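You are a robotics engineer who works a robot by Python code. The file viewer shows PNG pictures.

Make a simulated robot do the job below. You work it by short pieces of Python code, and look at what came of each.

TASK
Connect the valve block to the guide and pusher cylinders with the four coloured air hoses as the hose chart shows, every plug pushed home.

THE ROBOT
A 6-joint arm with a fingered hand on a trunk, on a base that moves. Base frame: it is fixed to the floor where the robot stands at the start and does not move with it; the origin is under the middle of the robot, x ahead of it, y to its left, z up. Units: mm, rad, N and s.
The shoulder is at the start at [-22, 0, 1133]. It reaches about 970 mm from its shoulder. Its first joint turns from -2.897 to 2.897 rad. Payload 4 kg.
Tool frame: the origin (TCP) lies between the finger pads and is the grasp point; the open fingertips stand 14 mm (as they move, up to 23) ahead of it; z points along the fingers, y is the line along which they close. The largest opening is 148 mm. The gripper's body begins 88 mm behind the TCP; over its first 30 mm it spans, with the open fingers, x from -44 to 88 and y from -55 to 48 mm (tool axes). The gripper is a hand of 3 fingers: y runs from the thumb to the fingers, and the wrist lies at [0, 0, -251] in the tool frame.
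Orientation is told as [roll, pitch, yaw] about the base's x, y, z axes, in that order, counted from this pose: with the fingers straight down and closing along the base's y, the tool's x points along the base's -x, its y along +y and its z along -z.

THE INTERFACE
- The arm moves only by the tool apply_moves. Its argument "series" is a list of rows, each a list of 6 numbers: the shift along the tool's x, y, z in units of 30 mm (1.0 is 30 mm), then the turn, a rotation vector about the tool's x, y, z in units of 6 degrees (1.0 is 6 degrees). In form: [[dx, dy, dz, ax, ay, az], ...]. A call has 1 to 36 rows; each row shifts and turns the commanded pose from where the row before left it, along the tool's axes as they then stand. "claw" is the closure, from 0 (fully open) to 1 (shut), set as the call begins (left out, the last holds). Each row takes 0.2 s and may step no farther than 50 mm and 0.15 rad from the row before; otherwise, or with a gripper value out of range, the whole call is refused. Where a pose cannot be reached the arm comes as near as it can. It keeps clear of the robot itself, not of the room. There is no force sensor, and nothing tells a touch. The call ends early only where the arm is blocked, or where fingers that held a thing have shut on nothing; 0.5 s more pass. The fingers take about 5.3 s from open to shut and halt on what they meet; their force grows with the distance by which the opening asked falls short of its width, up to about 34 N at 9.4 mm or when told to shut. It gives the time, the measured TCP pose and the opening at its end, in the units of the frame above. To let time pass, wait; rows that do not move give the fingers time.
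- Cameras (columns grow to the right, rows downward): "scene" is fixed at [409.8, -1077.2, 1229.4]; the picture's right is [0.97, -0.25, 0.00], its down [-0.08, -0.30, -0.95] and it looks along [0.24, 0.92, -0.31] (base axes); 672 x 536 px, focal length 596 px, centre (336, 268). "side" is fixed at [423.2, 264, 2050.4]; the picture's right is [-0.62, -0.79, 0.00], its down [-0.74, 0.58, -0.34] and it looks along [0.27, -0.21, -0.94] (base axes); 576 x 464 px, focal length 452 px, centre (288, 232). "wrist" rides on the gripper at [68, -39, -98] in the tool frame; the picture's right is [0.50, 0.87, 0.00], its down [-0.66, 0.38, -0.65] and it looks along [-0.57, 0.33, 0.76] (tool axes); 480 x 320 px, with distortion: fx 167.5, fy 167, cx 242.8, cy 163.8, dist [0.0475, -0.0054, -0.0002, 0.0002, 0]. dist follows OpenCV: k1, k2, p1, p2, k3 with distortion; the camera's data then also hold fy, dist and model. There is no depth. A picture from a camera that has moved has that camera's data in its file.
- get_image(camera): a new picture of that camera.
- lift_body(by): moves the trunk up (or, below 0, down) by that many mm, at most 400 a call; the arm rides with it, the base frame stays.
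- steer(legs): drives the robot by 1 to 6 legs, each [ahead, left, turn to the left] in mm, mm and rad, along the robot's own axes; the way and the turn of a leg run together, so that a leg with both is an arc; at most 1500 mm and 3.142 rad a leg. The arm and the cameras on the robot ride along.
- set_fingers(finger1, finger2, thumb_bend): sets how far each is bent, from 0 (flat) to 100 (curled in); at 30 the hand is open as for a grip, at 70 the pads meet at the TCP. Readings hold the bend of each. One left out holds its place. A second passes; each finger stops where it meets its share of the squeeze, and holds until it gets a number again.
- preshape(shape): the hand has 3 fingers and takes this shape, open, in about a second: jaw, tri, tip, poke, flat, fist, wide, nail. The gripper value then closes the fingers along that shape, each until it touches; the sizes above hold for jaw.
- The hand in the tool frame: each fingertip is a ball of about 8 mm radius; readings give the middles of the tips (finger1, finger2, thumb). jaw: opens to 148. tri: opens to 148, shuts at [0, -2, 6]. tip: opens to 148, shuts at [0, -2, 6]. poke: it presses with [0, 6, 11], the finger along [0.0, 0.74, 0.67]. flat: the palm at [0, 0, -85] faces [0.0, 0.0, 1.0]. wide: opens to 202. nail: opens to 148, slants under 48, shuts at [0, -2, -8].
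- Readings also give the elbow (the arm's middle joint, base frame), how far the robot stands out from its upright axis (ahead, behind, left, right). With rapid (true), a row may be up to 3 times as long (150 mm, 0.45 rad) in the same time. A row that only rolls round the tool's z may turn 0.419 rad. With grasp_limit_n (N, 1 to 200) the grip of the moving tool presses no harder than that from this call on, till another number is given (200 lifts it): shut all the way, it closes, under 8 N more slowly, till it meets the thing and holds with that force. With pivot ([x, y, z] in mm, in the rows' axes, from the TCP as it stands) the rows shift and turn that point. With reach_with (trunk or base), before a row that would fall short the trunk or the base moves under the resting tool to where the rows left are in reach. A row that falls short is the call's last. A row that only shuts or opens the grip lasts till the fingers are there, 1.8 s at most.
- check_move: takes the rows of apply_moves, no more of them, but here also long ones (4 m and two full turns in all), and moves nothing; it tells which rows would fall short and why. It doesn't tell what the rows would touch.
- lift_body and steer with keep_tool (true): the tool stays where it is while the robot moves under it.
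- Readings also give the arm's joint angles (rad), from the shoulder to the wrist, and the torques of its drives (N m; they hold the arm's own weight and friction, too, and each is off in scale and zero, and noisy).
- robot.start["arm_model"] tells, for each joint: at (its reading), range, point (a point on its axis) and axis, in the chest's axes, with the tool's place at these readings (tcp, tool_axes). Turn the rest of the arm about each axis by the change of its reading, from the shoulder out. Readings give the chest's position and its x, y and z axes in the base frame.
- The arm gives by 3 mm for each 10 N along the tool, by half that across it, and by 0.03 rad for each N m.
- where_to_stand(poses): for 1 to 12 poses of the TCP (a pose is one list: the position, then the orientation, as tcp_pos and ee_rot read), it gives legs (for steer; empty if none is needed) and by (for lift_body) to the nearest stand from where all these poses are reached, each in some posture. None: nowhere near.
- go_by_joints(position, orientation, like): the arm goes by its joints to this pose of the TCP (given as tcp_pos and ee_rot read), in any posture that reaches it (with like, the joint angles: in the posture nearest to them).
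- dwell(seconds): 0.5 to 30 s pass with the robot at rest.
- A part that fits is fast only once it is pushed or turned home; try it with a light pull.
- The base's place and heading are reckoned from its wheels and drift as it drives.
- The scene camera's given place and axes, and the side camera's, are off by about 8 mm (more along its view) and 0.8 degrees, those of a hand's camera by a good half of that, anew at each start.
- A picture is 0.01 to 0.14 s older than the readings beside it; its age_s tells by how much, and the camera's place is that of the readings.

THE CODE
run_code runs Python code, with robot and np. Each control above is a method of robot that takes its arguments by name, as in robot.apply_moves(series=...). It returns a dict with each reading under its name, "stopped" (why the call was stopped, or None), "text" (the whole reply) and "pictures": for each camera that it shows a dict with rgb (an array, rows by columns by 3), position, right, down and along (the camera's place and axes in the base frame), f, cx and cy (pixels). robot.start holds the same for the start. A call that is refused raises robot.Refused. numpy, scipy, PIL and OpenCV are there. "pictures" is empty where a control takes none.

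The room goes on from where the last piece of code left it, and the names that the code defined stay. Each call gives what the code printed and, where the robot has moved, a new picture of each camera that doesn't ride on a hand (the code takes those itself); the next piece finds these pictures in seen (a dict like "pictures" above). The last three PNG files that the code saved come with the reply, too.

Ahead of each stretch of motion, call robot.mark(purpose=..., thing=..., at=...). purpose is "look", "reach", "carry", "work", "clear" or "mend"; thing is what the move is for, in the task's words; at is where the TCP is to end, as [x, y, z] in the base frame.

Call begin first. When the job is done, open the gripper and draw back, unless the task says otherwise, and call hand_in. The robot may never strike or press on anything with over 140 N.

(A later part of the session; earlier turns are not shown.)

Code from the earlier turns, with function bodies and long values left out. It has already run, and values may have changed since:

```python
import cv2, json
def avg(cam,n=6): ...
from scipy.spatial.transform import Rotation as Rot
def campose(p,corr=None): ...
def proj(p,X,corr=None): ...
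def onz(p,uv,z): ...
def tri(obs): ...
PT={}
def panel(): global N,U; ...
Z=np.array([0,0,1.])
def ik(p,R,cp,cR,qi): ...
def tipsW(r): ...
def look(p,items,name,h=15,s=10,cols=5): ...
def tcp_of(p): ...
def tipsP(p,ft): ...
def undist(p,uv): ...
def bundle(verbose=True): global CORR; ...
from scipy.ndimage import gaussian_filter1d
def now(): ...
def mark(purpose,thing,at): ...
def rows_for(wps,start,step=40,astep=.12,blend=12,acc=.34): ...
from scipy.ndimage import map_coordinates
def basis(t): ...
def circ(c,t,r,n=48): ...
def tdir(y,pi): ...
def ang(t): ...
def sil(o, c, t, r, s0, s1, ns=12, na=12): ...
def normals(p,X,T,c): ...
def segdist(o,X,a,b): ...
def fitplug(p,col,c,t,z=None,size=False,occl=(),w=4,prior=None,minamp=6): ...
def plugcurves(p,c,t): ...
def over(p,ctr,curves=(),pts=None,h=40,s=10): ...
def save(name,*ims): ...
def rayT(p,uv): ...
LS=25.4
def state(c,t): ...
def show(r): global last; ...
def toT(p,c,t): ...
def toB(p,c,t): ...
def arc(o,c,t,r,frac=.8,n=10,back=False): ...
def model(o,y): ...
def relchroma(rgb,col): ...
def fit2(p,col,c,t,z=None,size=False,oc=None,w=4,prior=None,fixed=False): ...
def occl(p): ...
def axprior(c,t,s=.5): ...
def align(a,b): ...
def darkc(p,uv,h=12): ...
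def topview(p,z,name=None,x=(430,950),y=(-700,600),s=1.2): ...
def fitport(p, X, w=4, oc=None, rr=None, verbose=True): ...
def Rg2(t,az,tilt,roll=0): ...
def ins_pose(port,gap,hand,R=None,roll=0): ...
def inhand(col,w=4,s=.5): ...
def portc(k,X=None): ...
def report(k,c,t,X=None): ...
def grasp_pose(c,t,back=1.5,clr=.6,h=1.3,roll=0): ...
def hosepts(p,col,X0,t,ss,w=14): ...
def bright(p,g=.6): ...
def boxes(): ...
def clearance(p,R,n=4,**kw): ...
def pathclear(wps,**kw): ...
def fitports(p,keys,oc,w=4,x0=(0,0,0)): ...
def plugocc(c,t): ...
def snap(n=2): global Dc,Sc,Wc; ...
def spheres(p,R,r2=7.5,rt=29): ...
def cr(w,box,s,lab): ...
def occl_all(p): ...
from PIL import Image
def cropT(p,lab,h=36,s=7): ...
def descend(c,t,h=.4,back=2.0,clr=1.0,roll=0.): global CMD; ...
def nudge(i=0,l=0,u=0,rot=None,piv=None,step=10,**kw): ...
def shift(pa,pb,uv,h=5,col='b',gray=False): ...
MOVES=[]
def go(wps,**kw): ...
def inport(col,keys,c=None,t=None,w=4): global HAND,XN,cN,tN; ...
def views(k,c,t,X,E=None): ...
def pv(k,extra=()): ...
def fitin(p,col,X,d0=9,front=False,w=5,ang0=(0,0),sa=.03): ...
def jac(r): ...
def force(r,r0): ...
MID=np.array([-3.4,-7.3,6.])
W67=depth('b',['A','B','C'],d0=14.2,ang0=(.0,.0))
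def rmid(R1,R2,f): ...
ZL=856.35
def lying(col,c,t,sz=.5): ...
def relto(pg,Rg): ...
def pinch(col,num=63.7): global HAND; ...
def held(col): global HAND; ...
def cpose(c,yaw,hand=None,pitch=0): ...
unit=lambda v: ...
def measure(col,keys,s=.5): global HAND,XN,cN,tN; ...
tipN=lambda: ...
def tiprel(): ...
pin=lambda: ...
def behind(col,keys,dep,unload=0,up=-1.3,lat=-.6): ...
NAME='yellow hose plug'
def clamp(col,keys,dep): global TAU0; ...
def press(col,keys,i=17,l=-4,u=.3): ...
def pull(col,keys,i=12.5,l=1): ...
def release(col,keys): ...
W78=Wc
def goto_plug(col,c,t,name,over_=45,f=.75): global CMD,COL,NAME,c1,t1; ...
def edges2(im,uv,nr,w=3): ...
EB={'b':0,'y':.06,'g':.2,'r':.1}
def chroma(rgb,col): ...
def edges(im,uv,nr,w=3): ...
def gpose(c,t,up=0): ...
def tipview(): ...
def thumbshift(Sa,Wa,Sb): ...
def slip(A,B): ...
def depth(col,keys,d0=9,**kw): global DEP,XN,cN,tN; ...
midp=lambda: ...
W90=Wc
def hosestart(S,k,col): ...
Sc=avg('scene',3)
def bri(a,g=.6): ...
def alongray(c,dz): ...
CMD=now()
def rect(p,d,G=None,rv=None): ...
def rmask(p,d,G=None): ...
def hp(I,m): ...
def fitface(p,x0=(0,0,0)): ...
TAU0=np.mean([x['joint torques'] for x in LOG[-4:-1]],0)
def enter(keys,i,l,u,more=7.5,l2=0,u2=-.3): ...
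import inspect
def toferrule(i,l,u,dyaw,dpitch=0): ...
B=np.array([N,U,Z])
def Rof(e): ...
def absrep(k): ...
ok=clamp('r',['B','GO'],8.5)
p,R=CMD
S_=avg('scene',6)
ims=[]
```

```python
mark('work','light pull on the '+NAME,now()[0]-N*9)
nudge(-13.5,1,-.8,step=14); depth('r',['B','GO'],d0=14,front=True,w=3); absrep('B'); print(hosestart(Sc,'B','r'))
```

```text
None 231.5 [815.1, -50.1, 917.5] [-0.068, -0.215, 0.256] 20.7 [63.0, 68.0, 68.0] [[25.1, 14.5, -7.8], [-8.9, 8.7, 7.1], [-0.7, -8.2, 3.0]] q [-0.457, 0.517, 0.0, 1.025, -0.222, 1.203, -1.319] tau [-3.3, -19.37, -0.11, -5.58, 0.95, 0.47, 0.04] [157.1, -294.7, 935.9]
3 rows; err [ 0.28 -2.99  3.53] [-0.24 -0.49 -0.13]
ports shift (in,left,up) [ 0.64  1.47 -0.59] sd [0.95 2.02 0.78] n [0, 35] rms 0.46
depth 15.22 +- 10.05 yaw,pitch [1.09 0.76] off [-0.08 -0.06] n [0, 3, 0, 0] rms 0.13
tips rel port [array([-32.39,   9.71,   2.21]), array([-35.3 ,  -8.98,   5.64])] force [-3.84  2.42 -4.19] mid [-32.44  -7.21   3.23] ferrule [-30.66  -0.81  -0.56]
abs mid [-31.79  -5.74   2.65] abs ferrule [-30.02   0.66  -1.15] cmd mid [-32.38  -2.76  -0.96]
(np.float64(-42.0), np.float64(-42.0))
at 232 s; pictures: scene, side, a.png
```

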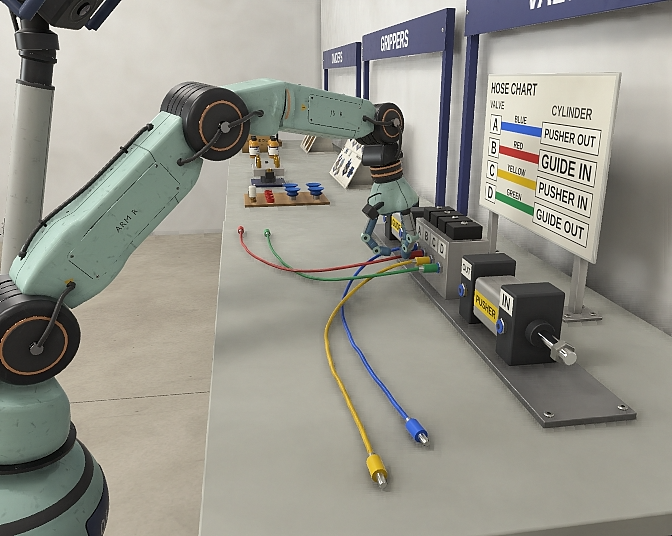

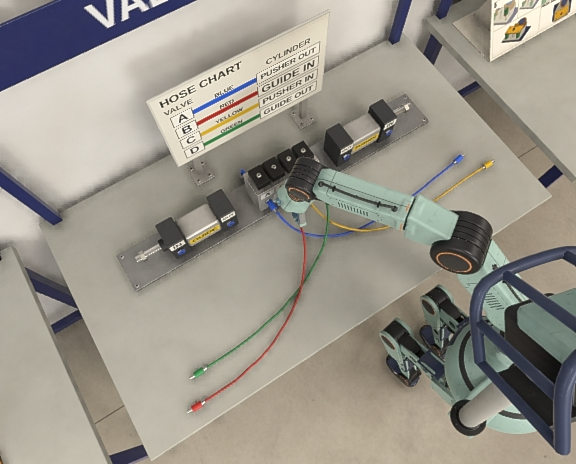

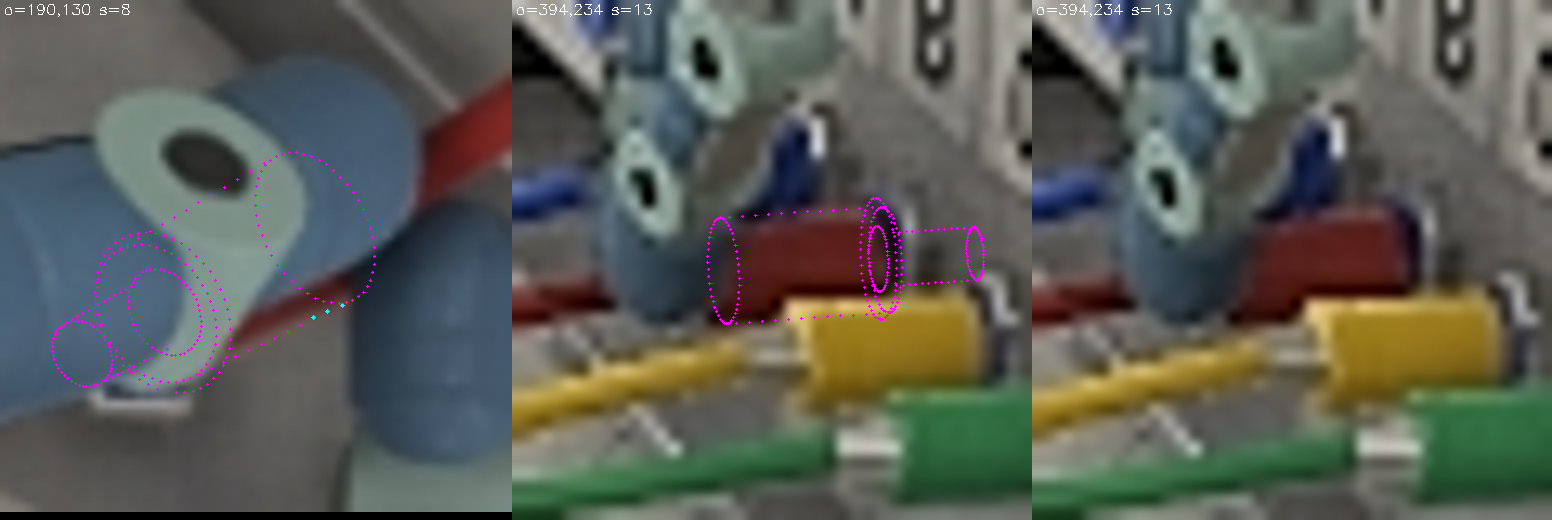

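```python
mark('clear',NAME,now()[0]+Z*25)
show(robot.set_fingers(finger2=67.5,thumb_bend=58.5)); depth('r',['B','GO'],d0=14,front=True,w=3); absrep('B'); print(hosestart(Sc,'B','r'))
save('b.png',over(Wc,PT['B']-N*12,h=40,s=10),over(Wc,PT['C']-N*12,h=40,s=10))
```

```text
None 232.8 [813.5, -48.3, 915.3] [-0.071, -0.213, 0.254] 34.6 [63.0, 67.0, 58.0] [[25.1, 14.5, -7.8], [-11.6, 8.3, 5.6], [0.2, -26.0, 2.7]] q [-0.457, 0.518, 0.0, 1.026, -0.22, 1.203, -1.321] tau [-0.7, -22.11, -0.23, -7.69, -0.23, -0.21, 0.04] [157.0, -294.3, 935.9]
ports shift (in,left,up) [ 0.82  0.54 -1.58] sd [0.97 2.01 0.78] n [0, 34] rms 0.34
depth 15.10 +- 0.54 yaw,pitch [-0.09  1.78] off [-0.52  0.21] n [8, 12, 17, 4] rms 0.26
tips rel port [array([-31.74,  12.46,   2.67]), array([-32.01, -23.82,   5.46])] force [ 0.5  -0.26 -0.73] mid [-34.08  -4.99   1.67] ferrule [-30.78  -0.46  -0.98]
abs mid [-33.26  -4.44   0.09] abs ferrule [-29.96   0.08  -2.56] cmd mid [-32.38  -2.76  -0.96]
(np.float64(-34.2), np.float64(-34.6))
at 233 s; pictures: scene, side, a.png, b.png
```

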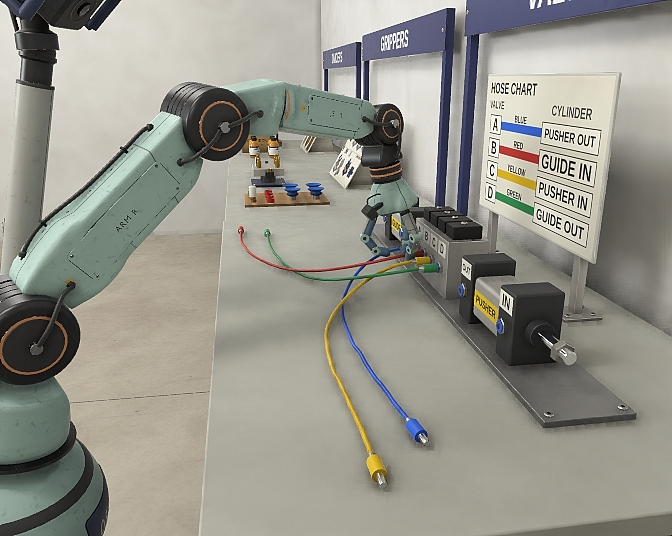

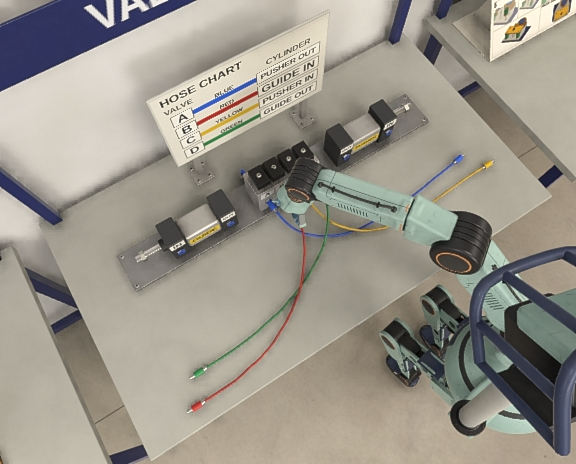

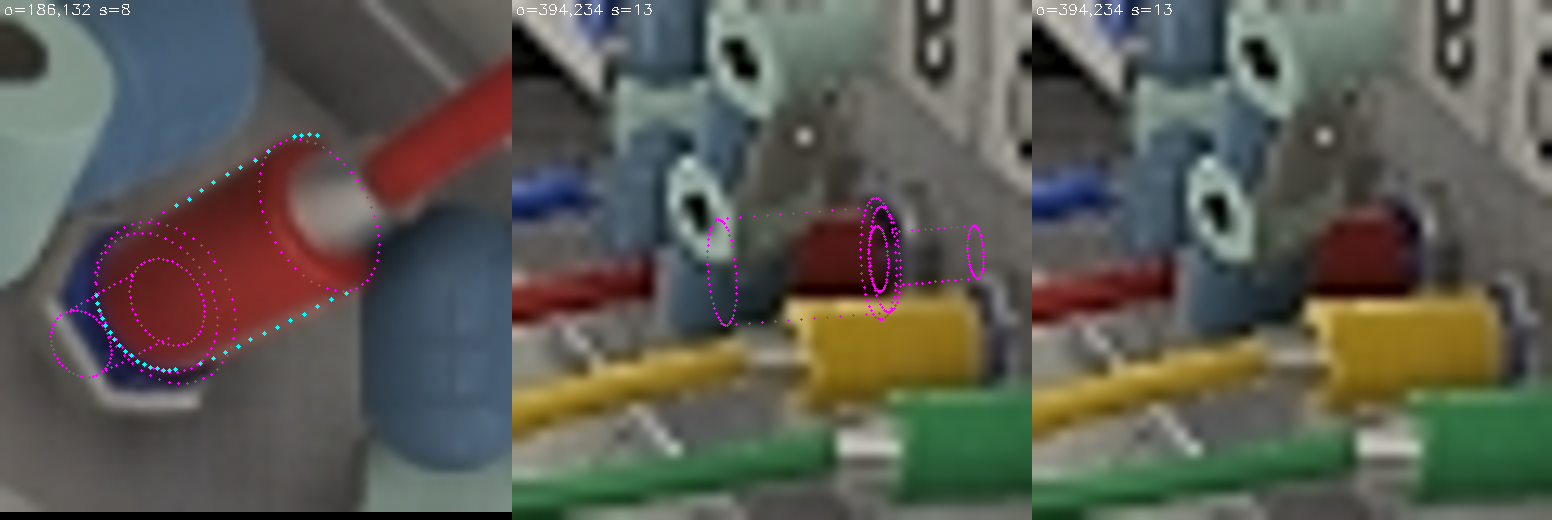

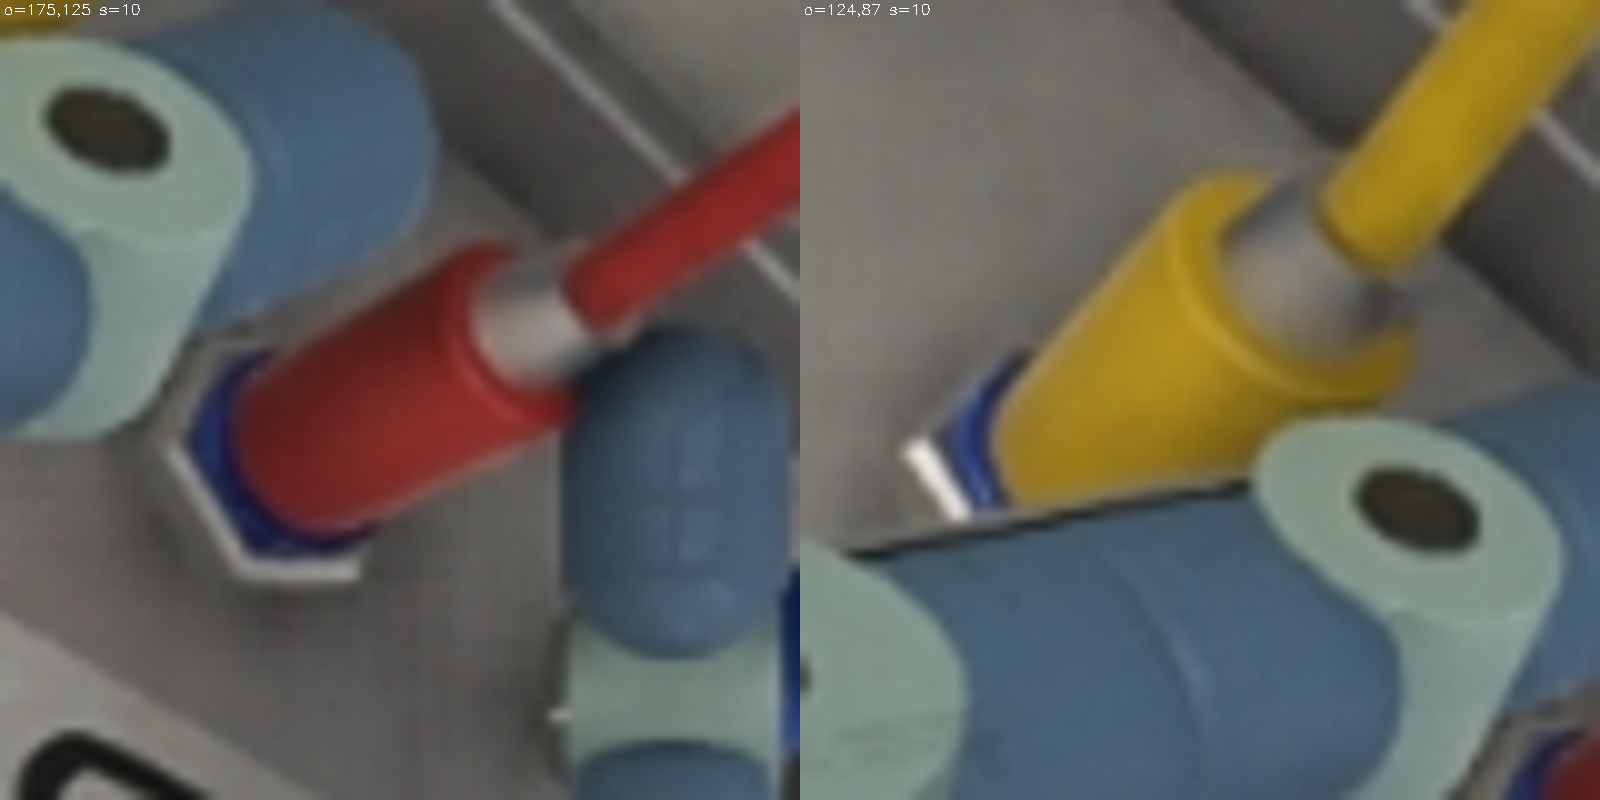

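```python
for n,v in list(globals().items()):
    if isinstance(v,dict) and 'rgb' in v and 'ft' in v:
        p,R=tcp_of(v)
        if p[0]>790:
            k=min('ABCD',key=lambda k:np.linalg.norm(PT[k]-p)); print(n,k,(B@(p+R@MID-PT[k])).round(1),v['ft'][2])
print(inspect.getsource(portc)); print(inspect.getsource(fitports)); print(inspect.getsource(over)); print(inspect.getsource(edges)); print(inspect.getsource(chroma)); print(EB)
```

```text
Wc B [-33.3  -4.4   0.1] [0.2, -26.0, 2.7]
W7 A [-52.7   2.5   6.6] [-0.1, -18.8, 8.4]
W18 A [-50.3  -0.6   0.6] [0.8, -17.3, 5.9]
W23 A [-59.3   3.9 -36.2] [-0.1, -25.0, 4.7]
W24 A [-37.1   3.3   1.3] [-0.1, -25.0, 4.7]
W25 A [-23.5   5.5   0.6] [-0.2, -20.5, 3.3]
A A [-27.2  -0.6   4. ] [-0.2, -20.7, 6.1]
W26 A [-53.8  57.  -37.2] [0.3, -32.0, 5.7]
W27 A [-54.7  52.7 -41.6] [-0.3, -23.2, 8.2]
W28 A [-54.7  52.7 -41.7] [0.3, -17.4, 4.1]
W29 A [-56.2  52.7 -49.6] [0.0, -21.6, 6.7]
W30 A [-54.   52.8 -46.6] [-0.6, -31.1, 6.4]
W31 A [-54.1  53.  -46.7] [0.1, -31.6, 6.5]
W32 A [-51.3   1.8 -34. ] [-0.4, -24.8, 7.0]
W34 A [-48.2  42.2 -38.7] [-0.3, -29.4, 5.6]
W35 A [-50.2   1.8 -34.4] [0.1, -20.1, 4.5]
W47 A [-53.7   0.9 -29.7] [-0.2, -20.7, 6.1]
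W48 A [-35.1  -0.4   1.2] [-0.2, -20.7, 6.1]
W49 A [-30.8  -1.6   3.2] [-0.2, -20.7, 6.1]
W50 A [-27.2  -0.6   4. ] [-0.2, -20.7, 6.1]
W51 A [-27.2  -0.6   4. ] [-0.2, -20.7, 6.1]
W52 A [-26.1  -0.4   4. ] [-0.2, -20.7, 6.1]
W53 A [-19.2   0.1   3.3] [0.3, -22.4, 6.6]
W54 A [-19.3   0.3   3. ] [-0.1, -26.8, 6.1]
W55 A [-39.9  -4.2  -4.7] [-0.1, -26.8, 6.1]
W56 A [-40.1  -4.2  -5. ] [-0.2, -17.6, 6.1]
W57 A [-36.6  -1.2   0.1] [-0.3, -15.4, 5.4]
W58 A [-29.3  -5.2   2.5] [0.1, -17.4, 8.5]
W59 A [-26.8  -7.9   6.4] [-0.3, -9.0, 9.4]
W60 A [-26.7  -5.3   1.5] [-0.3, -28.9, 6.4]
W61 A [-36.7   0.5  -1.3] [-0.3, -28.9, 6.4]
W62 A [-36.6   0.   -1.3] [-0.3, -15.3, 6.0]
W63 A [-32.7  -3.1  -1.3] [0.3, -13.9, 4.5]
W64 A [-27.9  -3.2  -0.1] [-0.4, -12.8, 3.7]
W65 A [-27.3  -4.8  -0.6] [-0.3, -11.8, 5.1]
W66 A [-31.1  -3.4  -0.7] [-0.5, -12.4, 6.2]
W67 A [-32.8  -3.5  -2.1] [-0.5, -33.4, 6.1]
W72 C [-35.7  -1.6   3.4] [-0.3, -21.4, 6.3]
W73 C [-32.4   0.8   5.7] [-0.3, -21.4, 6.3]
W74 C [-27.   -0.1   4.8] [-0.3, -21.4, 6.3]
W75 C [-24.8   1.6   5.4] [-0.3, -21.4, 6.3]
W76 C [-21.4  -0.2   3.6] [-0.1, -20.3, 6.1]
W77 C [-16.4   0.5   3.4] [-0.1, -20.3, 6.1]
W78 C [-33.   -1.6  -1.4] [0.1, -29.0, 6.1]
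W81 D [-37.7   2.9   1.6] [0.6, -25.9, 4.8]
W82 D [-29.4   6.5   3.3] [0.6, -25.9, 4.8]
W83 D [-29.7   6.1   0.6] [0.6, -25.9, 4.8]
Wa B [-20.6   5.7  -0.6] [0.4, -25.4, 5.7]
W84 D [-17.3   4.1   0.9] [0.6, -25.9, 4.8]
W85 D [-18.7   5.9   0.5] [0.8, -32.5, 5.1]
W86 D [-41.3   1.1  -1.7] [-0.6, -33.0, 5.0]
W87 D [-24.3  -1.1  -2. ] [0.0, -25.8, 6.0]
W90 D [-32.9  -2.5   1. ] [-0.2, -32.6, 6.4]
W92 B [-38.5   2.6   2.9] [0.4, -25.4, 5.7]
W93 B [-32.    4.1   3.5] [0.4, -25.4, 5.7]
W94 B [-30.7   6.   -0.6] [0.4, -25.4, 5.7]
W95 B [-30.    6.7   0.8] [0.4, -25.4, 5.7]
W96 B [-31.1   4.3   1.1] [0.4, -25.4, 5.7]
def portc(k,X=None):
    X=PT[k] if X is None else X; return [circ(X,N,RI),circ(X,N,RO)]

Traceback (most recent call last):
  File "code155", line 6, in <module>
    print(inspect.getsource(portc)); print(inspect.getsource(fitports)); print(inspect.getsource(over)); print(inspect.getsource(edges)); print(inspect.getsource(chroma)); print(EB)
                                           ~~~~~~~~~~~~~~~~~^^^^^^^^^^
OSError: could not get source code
at 233 s; pictures: none, as the robot has not moved
```

```python
W100=Wc
save('a.png',*[over(W,PT[k]-N*2,h=20,s=13) for W,k in((W78,'C'),(W90,'D'),(W100,'B'))])
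import matplotlib; matplotlib.use('Agg'); import matplotlib.pyplot as plt
fig,ax=plt.subplots(1,3,figsize=(15,5))
for a,(W,k) in zip(ax,((W78,'C'),(W90,'D'),(W100,'B'))):
    o,_=campose(W); v=o-PT[k]; v=unit(v-N*(v@N)); s=np.arange(-8,14,.1); print(k,np.degrees(np.arccos(-unit(o-PT[k])@N)))
    for ch,c in enumerate('rgb'):
        pr=np.mean([map_coordinates(W['rgb'][...,ch].astype(float),(proj(W,PT[k]+Rot.from_rotvec(N*t).apply(v)*8+np.outer(s,N))-.5)[:,::-1].T,order=3) for t in(-.1,0,.1)],0); a.plot(s,pr,c)
    a.grid()
fig.savefig('b.png')
```

```text
Traceback (most recent call last):
  File "code156", line 3, in <module>
    import matplotlib; matplotlib.use('Agg'); import matplotlib.pyplot as plt
    ^^^^^^^^^^^^^^^^^
ModuleNotFoundError: No module named 'matplotlib'
at 233 s; pictures: a.png
```

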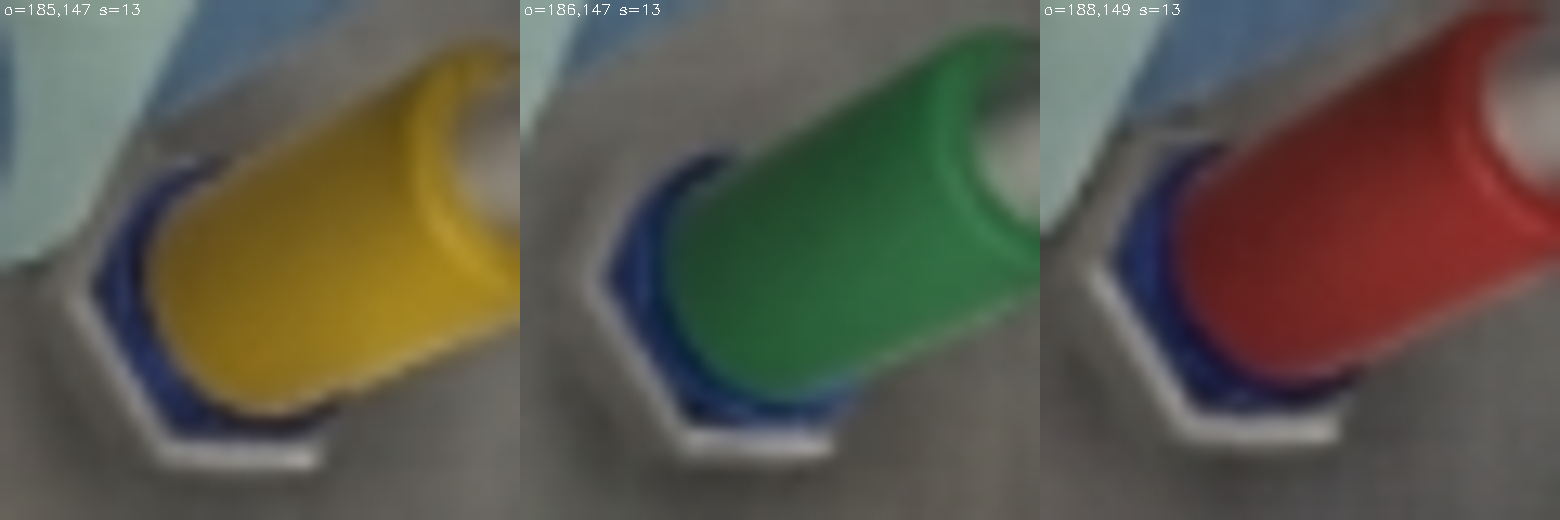

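```python
def axprof(W,X):
    o,_=campose(W); v=o-X; v=unit(v-N*(v@N)); s=np.arange(-32,16,.1)
    pr=np.stack([np.mean([map_coordinates(W['rgb'][...,ch].astype(float),(proj(W,X+Rot.from_rotvec(N*t).apply(v)*8+np.outer(s,N))-.5)[:,::-1].T,order=3) for t in(-.2,-.1,0,.1,.2)],0) for ch in range(3)],1)
    return s,pr,np.degrees(np.arccos(-unit(o-X)@N))
def unwrap(W,X):
    o,_=campose(W); v=o-X; v=unit(v-N*(v@N)); s=np.arange(-34,18,1/28); w=np.arange(-5,5,1/28); u=np.cross(N,v)
    P=X+v*8+s[None,:,None]*N+w[:,None,None]*u; uv=(proj(W,P)-.5).astype(np.float32); a=cv2.remap(W['rgb'],uv[...,0],uv[...,1],cv2.INTER_CUBIC); a=np.clip(a*1.5,0,255).astype(np.uint8)
    for m in range(-34,18): a[:(16 if m%5==0 else 6),(m+34)*28]=255
    return a
L=((W67,'A'),(W78,'C'),(W90,'D'),(W100,'B'))
Image.fromarray(np.vstack([unwrap(W,PT[k]) for W,k in L])).save('a.png')
from scipy.signal import find_peaks
for W,k in L:
    s,pr,a=axprof(W,PT[k]); lum=gaussian_filter1d(pr.mean(1),4); pk,_=find_peaks(lum,prominence=2); mn,_=find_peaks(-lum,prominence=2); print(k,round(a,1),'peaks',s[pk].round(1),'mins',s[mn].round(1))
```

```text
A 42.0 peaks [-27.   4.] mins [-28.3   0.8  10.3]
C 40.3 peaks [-1.6  5.4] mins [-4.3  1.  11.8]
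D 42.6 peaks [-25.3   6.1] mins [-26.4   1.5  12.7]
B 42.3 peaks [-26.9   5.8] mins [-28.1   1.   12.6]
at 233 s; pictures: a.png
```

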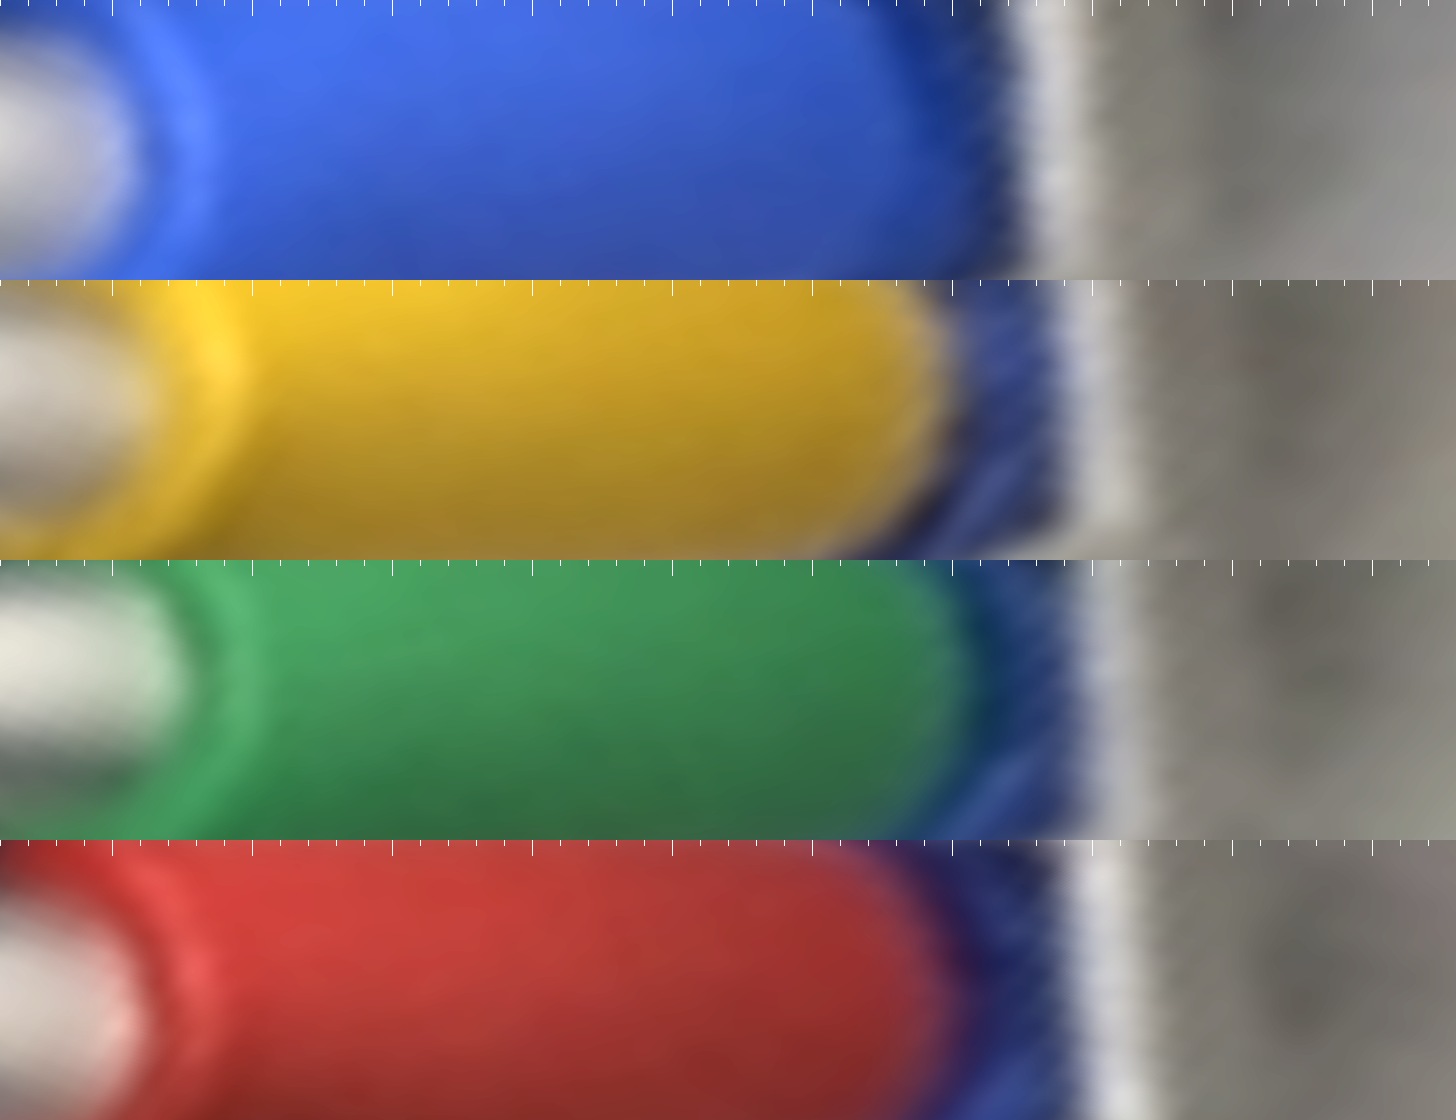

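```python
for j,m in enumerate(MOVES):
    f=lambda P:(P[0]+P[1]@MID)
    p=f(m['c1']); k=min('ABCD',key=lambda k:np.linalg.norm(PT[k]-p)); g=lambda P:(B@(f(P)-PT[k])).round(1)
    if g(m['c1'])[0]>-26 and g(m['n0'])[0]<-27.5 and abs(g(m['n0'])[1])<6 and g(m['n0'])[2]<2.5: print(j,k,'c0',g(m['c0']),'n0',g(m['n0']),'c1',g(m['c1']),'n1',g(m['n1']))
```

```text
6 A c0 [-30.9  -3.7   0.4] n0 [-32.7  -3.1  -1.3] c1 [-23.9  -5.2   0.4] n1 [-27.9  -3.2  -0.1]
7 A c0 [-23.9  -5.2   0.4] n0 [-27.9  -3.2  -0.1] c1 [-20.9  -6.7   0.1] n1 [-27.3  -4.8  -0.6]
21 C c0 [-36.5   0.1  -1.9] n0 [-36.9  -0.4  -2.8] c1 [-19.5  -3.9  -1.6] n1 [-27.2  -5.   -2.4]
35 D c0 [-38.2  -0.2  -4.5] n0 [-39.4  -0.2  -2.2] c1 [-19.2  -3.4  -2.7] n1 [-20.9  -5.   -0. ]
38 D c0 [-33.   -0.   -1.5] n0 [-32.5  -0.7   0.5] c1 [-19.7  -2.8  -1.8] n1 [-27.9  -2.9  -0.5]
55 B c0 [-37.5   1.2  -4.4] n0 [-39.6  -1.7  -2.6] c1 [-19.5  -2.   -3.2] n1 [-21.8  -5.1  -3.3]
57 B c0 [-34.9   1.2   0.1] n0 [-35.2  -0.5   2. ] c1 [-18.9  -3.8  -0.2] n1 [-22.4  -1.9   2.2]
at 233 s; pictures: none, as the robot has not moved
```

```python
def cmid(k,i,l,u,**kw):
    p,R=CMD; return go([(PT[k]+i*N+l*U+u*Z-R@MID,R)],**kw)
mark('work','press the '+NAME+' home firmly',now()[0]+N*5+U*2)
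cmid('B',-30.2,0,-1.6,step=20)
snap(); absrep('B')
m=B@(midp()-PT['B']); assert -33<m[0]<-29.3 and abs(m[1])<2.2 and -3<m[2]<.5
print(clamp('r',['B','GO'],14)); absrep('B')
```

```text
None 233.5 [815.8, -44.9, 915.0] [-0.069, -0.214, 0.255] 37.0 [63.0, 67.0, 58.0] [[25.1, 14.5, -7.8], [-12.3, 7.3, 5.9], [-0.4, -28.2, 5.4]] q [-0.461, 0.532, 0.0, 1.004, -0.22, 1.211, -1.319] tau [-1.59, -21.7, -0.35, -8.18, -0.22, -0.1, 0.02] [156.9, -294.4, 935.9]
1 rows; err [-1.71 -1.3   1.66] [-0.19 -0.23 -0.16]
abs mid [-31.78  -1.49   0.11] abs ferrule [-29.96   0.08  -2.56] cmd mid [-30.2  -0.   -1.6]
None 234.8 [816.0, -45.6, 914.4] [-0.069, -0.214, 0.252] 26.8 [63.0, 71.0, 67.0] [[25.1, 14.5, -7.8], [-5.7, 4.6, 4.4], [0.0, -15.1, 6.8]] q [-0.461, 0.532, 0.0, 1.005, -0.222, 1.211, -1.318] tau [-2.54, -22.17, -0.1, -8.27, 0.41, -0.45, -0.06] [157.0, -294.5, 935.9]
force [-0.57  2.72  0.47] d 20.648002324680224
ports shift (in,left,up) [ 0.53  1.9  -0.05] sd [0.92 1.96 0.75] n [0, 35] rms 0.41
depth 14.46 +- 0.95 yaw,pitch [0.5  0.35] off [-0.51 -0.25] n [0, 12, 2, 0] rms 0.08
tips rel port [array([-33.46,   8.83,   1.71]), array([-31.76, -11.63,  -0.46])] force [-0.57  2.72  0.47] mid [-31.35  -3.15   0.49] ferrule [-31.44  -0.84  -0.49]
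True
abs mid [-30.82  -1.25   0.45] abs ferrule [-30.91   1.05  -0.53] cmd mid [-30.2  -0.   -1.6]
at 235 s; pictures: scene, side, a.png
```

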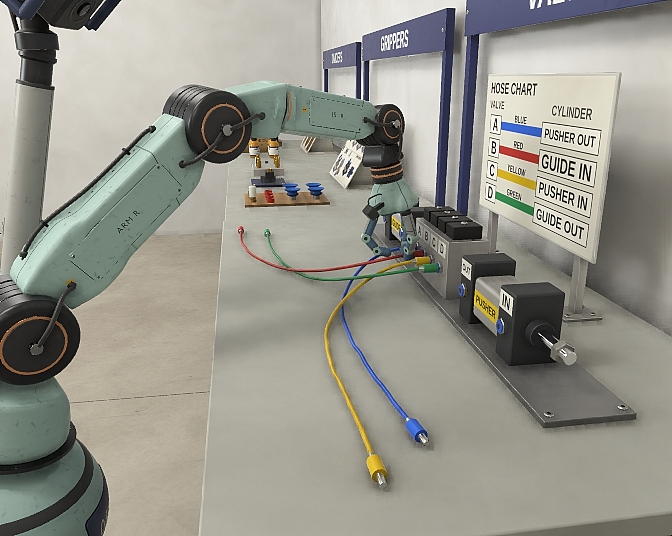

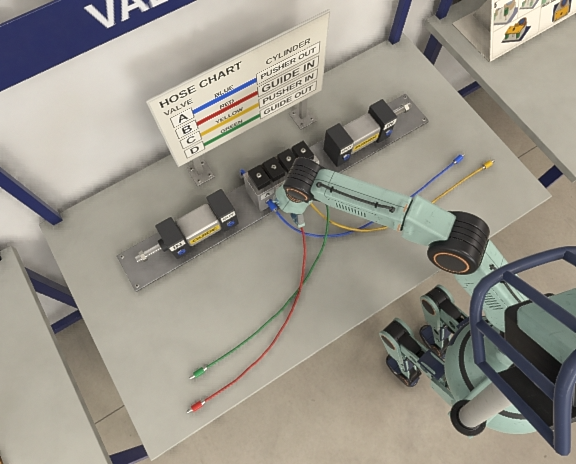

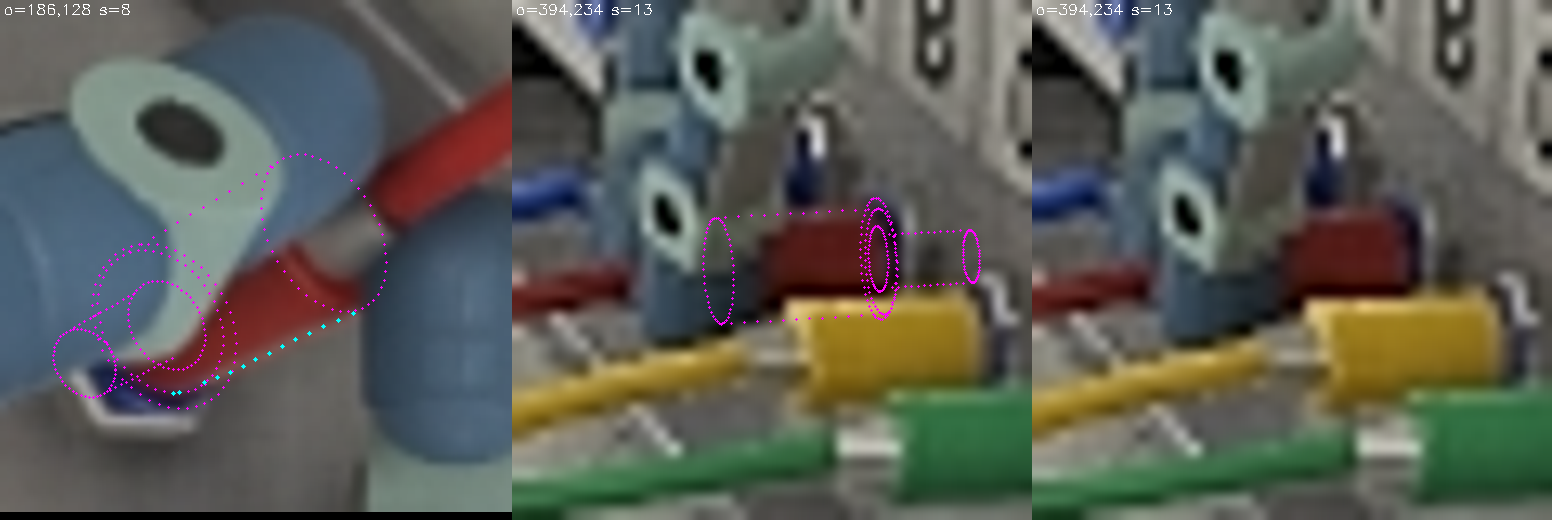

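```python
cmid('B',-21,-2.8,-1.7,step=6); depth('r',['B','GO'],d0=14,front=True,w=3); absrep('B'); f=force(last,TAU0)
if f[0]>13:
    mark('work','light pull on the '+NAME,now()[0]-N*4)
    cmid('B',-33.5,-2,-1.2,step=14); depth('r',['B','GO'],d0=14,front=True,w=3); absrep('B')
```

```text
None 236.0 [818.2, -47.6, 915.7] [-0.065, -0.205, 0.25] 26.8 [63.0, 71.0, 66.0] [[25.1, 14.5, -7.8], [-4.5, 5.2, 3.7], [1.1, -14.8, 6.1]] q [-0.45, 0.55, 0.0, 0.97, -0.209, 1.236, -1.33] tau [3.18, -24.31, -0.24, -13.67, -2.5, -3.94, -0.21] [155.5, -293.6, 935.9]
4 rows; err [-7.41  0.65  1.21] [-0.19  0.33 -0.4 ]
ports shift (in,left,up) [ 0.75  1.37 -1.62] sd [0.97 2.12 0.82] n [0, 34] rms 0.43
depth 15.31 +- 0.73 yaw,pitch [1.53 0.79] off [-0.27 -0.16] n [0, 11, 4, 0] rms 0.08
tips rel port [array([-32.78,   7.85,   2.75]), array([-30.94, -12.87,   0.61])] force [17.61  0.46  3.38] mid [-29.25  -4.3    1.11] ferrule [-30.57  -1.29  -0.69]
abs mid [-28.5   -2.93  -0.5 ] abs ferrule [-29.82   0.08  -2.31] cmd mid [-21.   -2.8  -1.7]
None 237.1 [813.8, -47.4, 916.6] [-0.069, -0.214, 0.254] 27.0 [63.0, 70.0, 66.0] [[25.1, 14.5, -7.8], [-7.3, 4.9, 4.7], [-0.7, -16.7, 6.3]] q [-0.459, 0.517, 0.0, 1.026, -0.22, 1.203, -1.319] tau [-1.08, -22.84, -0.25, -7.43, -0.2, 0.45, -0.03] [157.7, -293.2, 934.9]
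3 rows; err [ 0.11 -1.51  2.18] [-0.13 -0.2  -0.15]
ports shift (in,left,up) [ 0.52  2.18 -1.23] sd [0.95 2.01 0.78] n [0, 34] rms 0.45
depth 16.04 +- 0.85 yaw,pitch [0.98 0.34] off [-1.2 -0.3] n [0, 12, 6, 0] rms 0.11
tips rel port [array([-34.48,   7.09,   3.52]), array([-33.1 , -15.46,   2.03])] force [-2.41 -1.35  0.89] mid [-33.77  -5.7    2.25] ferrule [-29.85  -1.85  -0.53]
abs mid [-33.25  -3.52   1.02] abs ferrule [-29.33   0.33  -1.76] cmd mid [-33.5  -2.   -1.2]
at 237 s; pictures: scene, side, a.png
```

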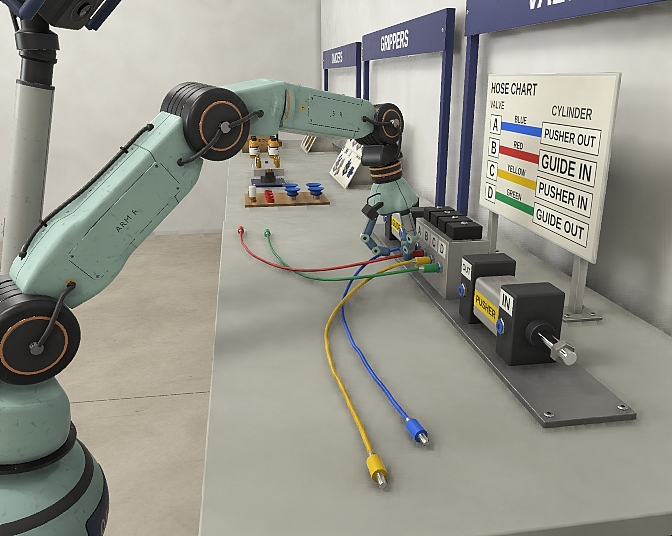

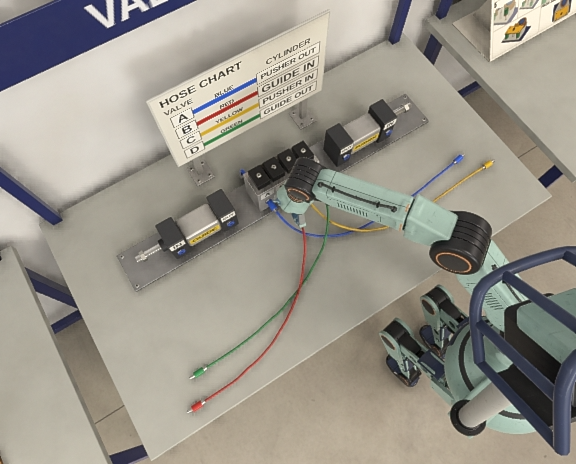

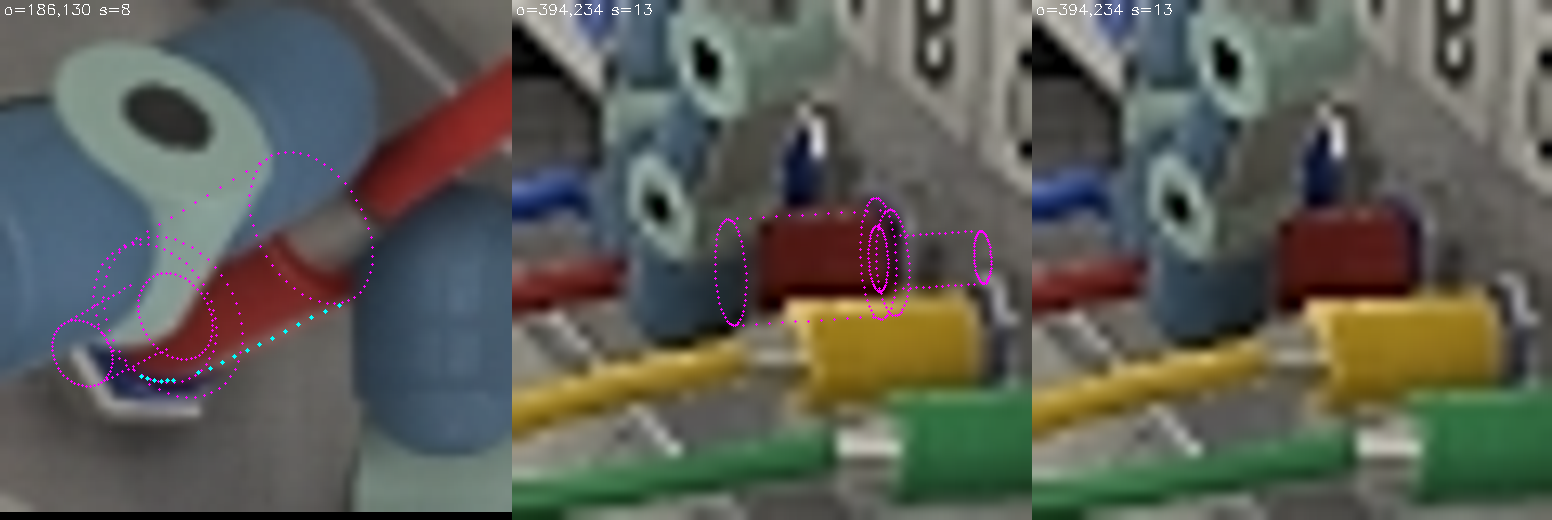

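```python
mark('clear',NAME,now()[0]+Z*25)
show(robot.set_fingers(finger2=67.5,thumb_bend=58.5)); depth('r',['B','GO'],d0=14,front=True,w=3); W101=Wc
L=((W90,'D'),(W100,'B'),(W101,'B'))
Image.fromarray(np.vstack([unwrap(W,PT[k]) for W,k in L])).save('a.png')
for W,k in L:
    s,pr,a=axprof(W,PT[k]); lum=gaussian_filter1d(pr.mean(1),4); pk,_=find_peaks(lum,prominence=2); mn,_=find_peaks(-lum,prominence=2); print(k,round(a,1),'peaks',s[pk].round(1),'mins',s[mn].round(1))
Sc=avg('scene',4); Dc=avg('side',4)
topview(Dc,ZL,'b.png',x=(430,950),y=(-700,600),s=1.2)
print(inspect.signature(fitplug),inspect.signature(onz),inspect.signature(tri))
for nm,c in(('b',[645,-548]),('y',[578,-607])):
    c=np.array(c+[ZL]); print(proj(Sc,c),proj(Dc,c))
save('c.png',*[over(P,np.array(c+[ZL]),h=h,s=s) for c in([645,-548],[578,-607]) for P,h,s in((Sc,28,7),(Dc,14,14))])
```

```text
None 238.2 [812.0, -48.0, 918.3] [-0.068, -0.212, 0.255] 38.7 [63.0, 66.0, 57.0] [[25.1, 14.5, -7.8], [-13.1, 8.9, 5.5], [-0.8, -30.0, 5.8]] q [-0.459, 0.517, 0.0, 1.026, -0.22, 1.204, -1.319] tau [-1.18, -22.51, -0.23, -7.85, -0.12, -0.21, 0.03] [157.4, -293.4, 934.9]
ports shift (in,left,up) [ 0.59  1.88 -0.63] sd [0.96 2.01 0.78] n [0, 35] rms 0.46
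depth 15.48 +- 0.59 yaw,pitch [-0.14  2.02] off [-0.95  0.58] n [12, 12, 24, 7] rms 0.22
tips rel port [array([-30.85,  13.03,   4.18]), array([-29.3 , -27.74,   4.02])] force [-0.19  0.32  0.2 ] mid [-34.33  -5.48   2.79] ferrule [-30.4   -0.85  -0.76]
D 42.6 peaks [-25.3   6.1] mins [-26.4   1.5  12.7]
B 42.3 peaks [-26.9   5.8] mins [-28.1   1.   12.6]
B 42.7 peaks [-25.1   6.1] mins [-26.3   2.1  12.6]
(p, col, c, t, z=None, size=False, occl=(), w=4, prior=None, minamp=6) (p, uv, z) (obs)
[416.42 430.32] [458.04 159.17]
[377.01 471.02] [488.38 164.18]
at 238 s; pictures: scene, side, a.png, b.png, c.png
```

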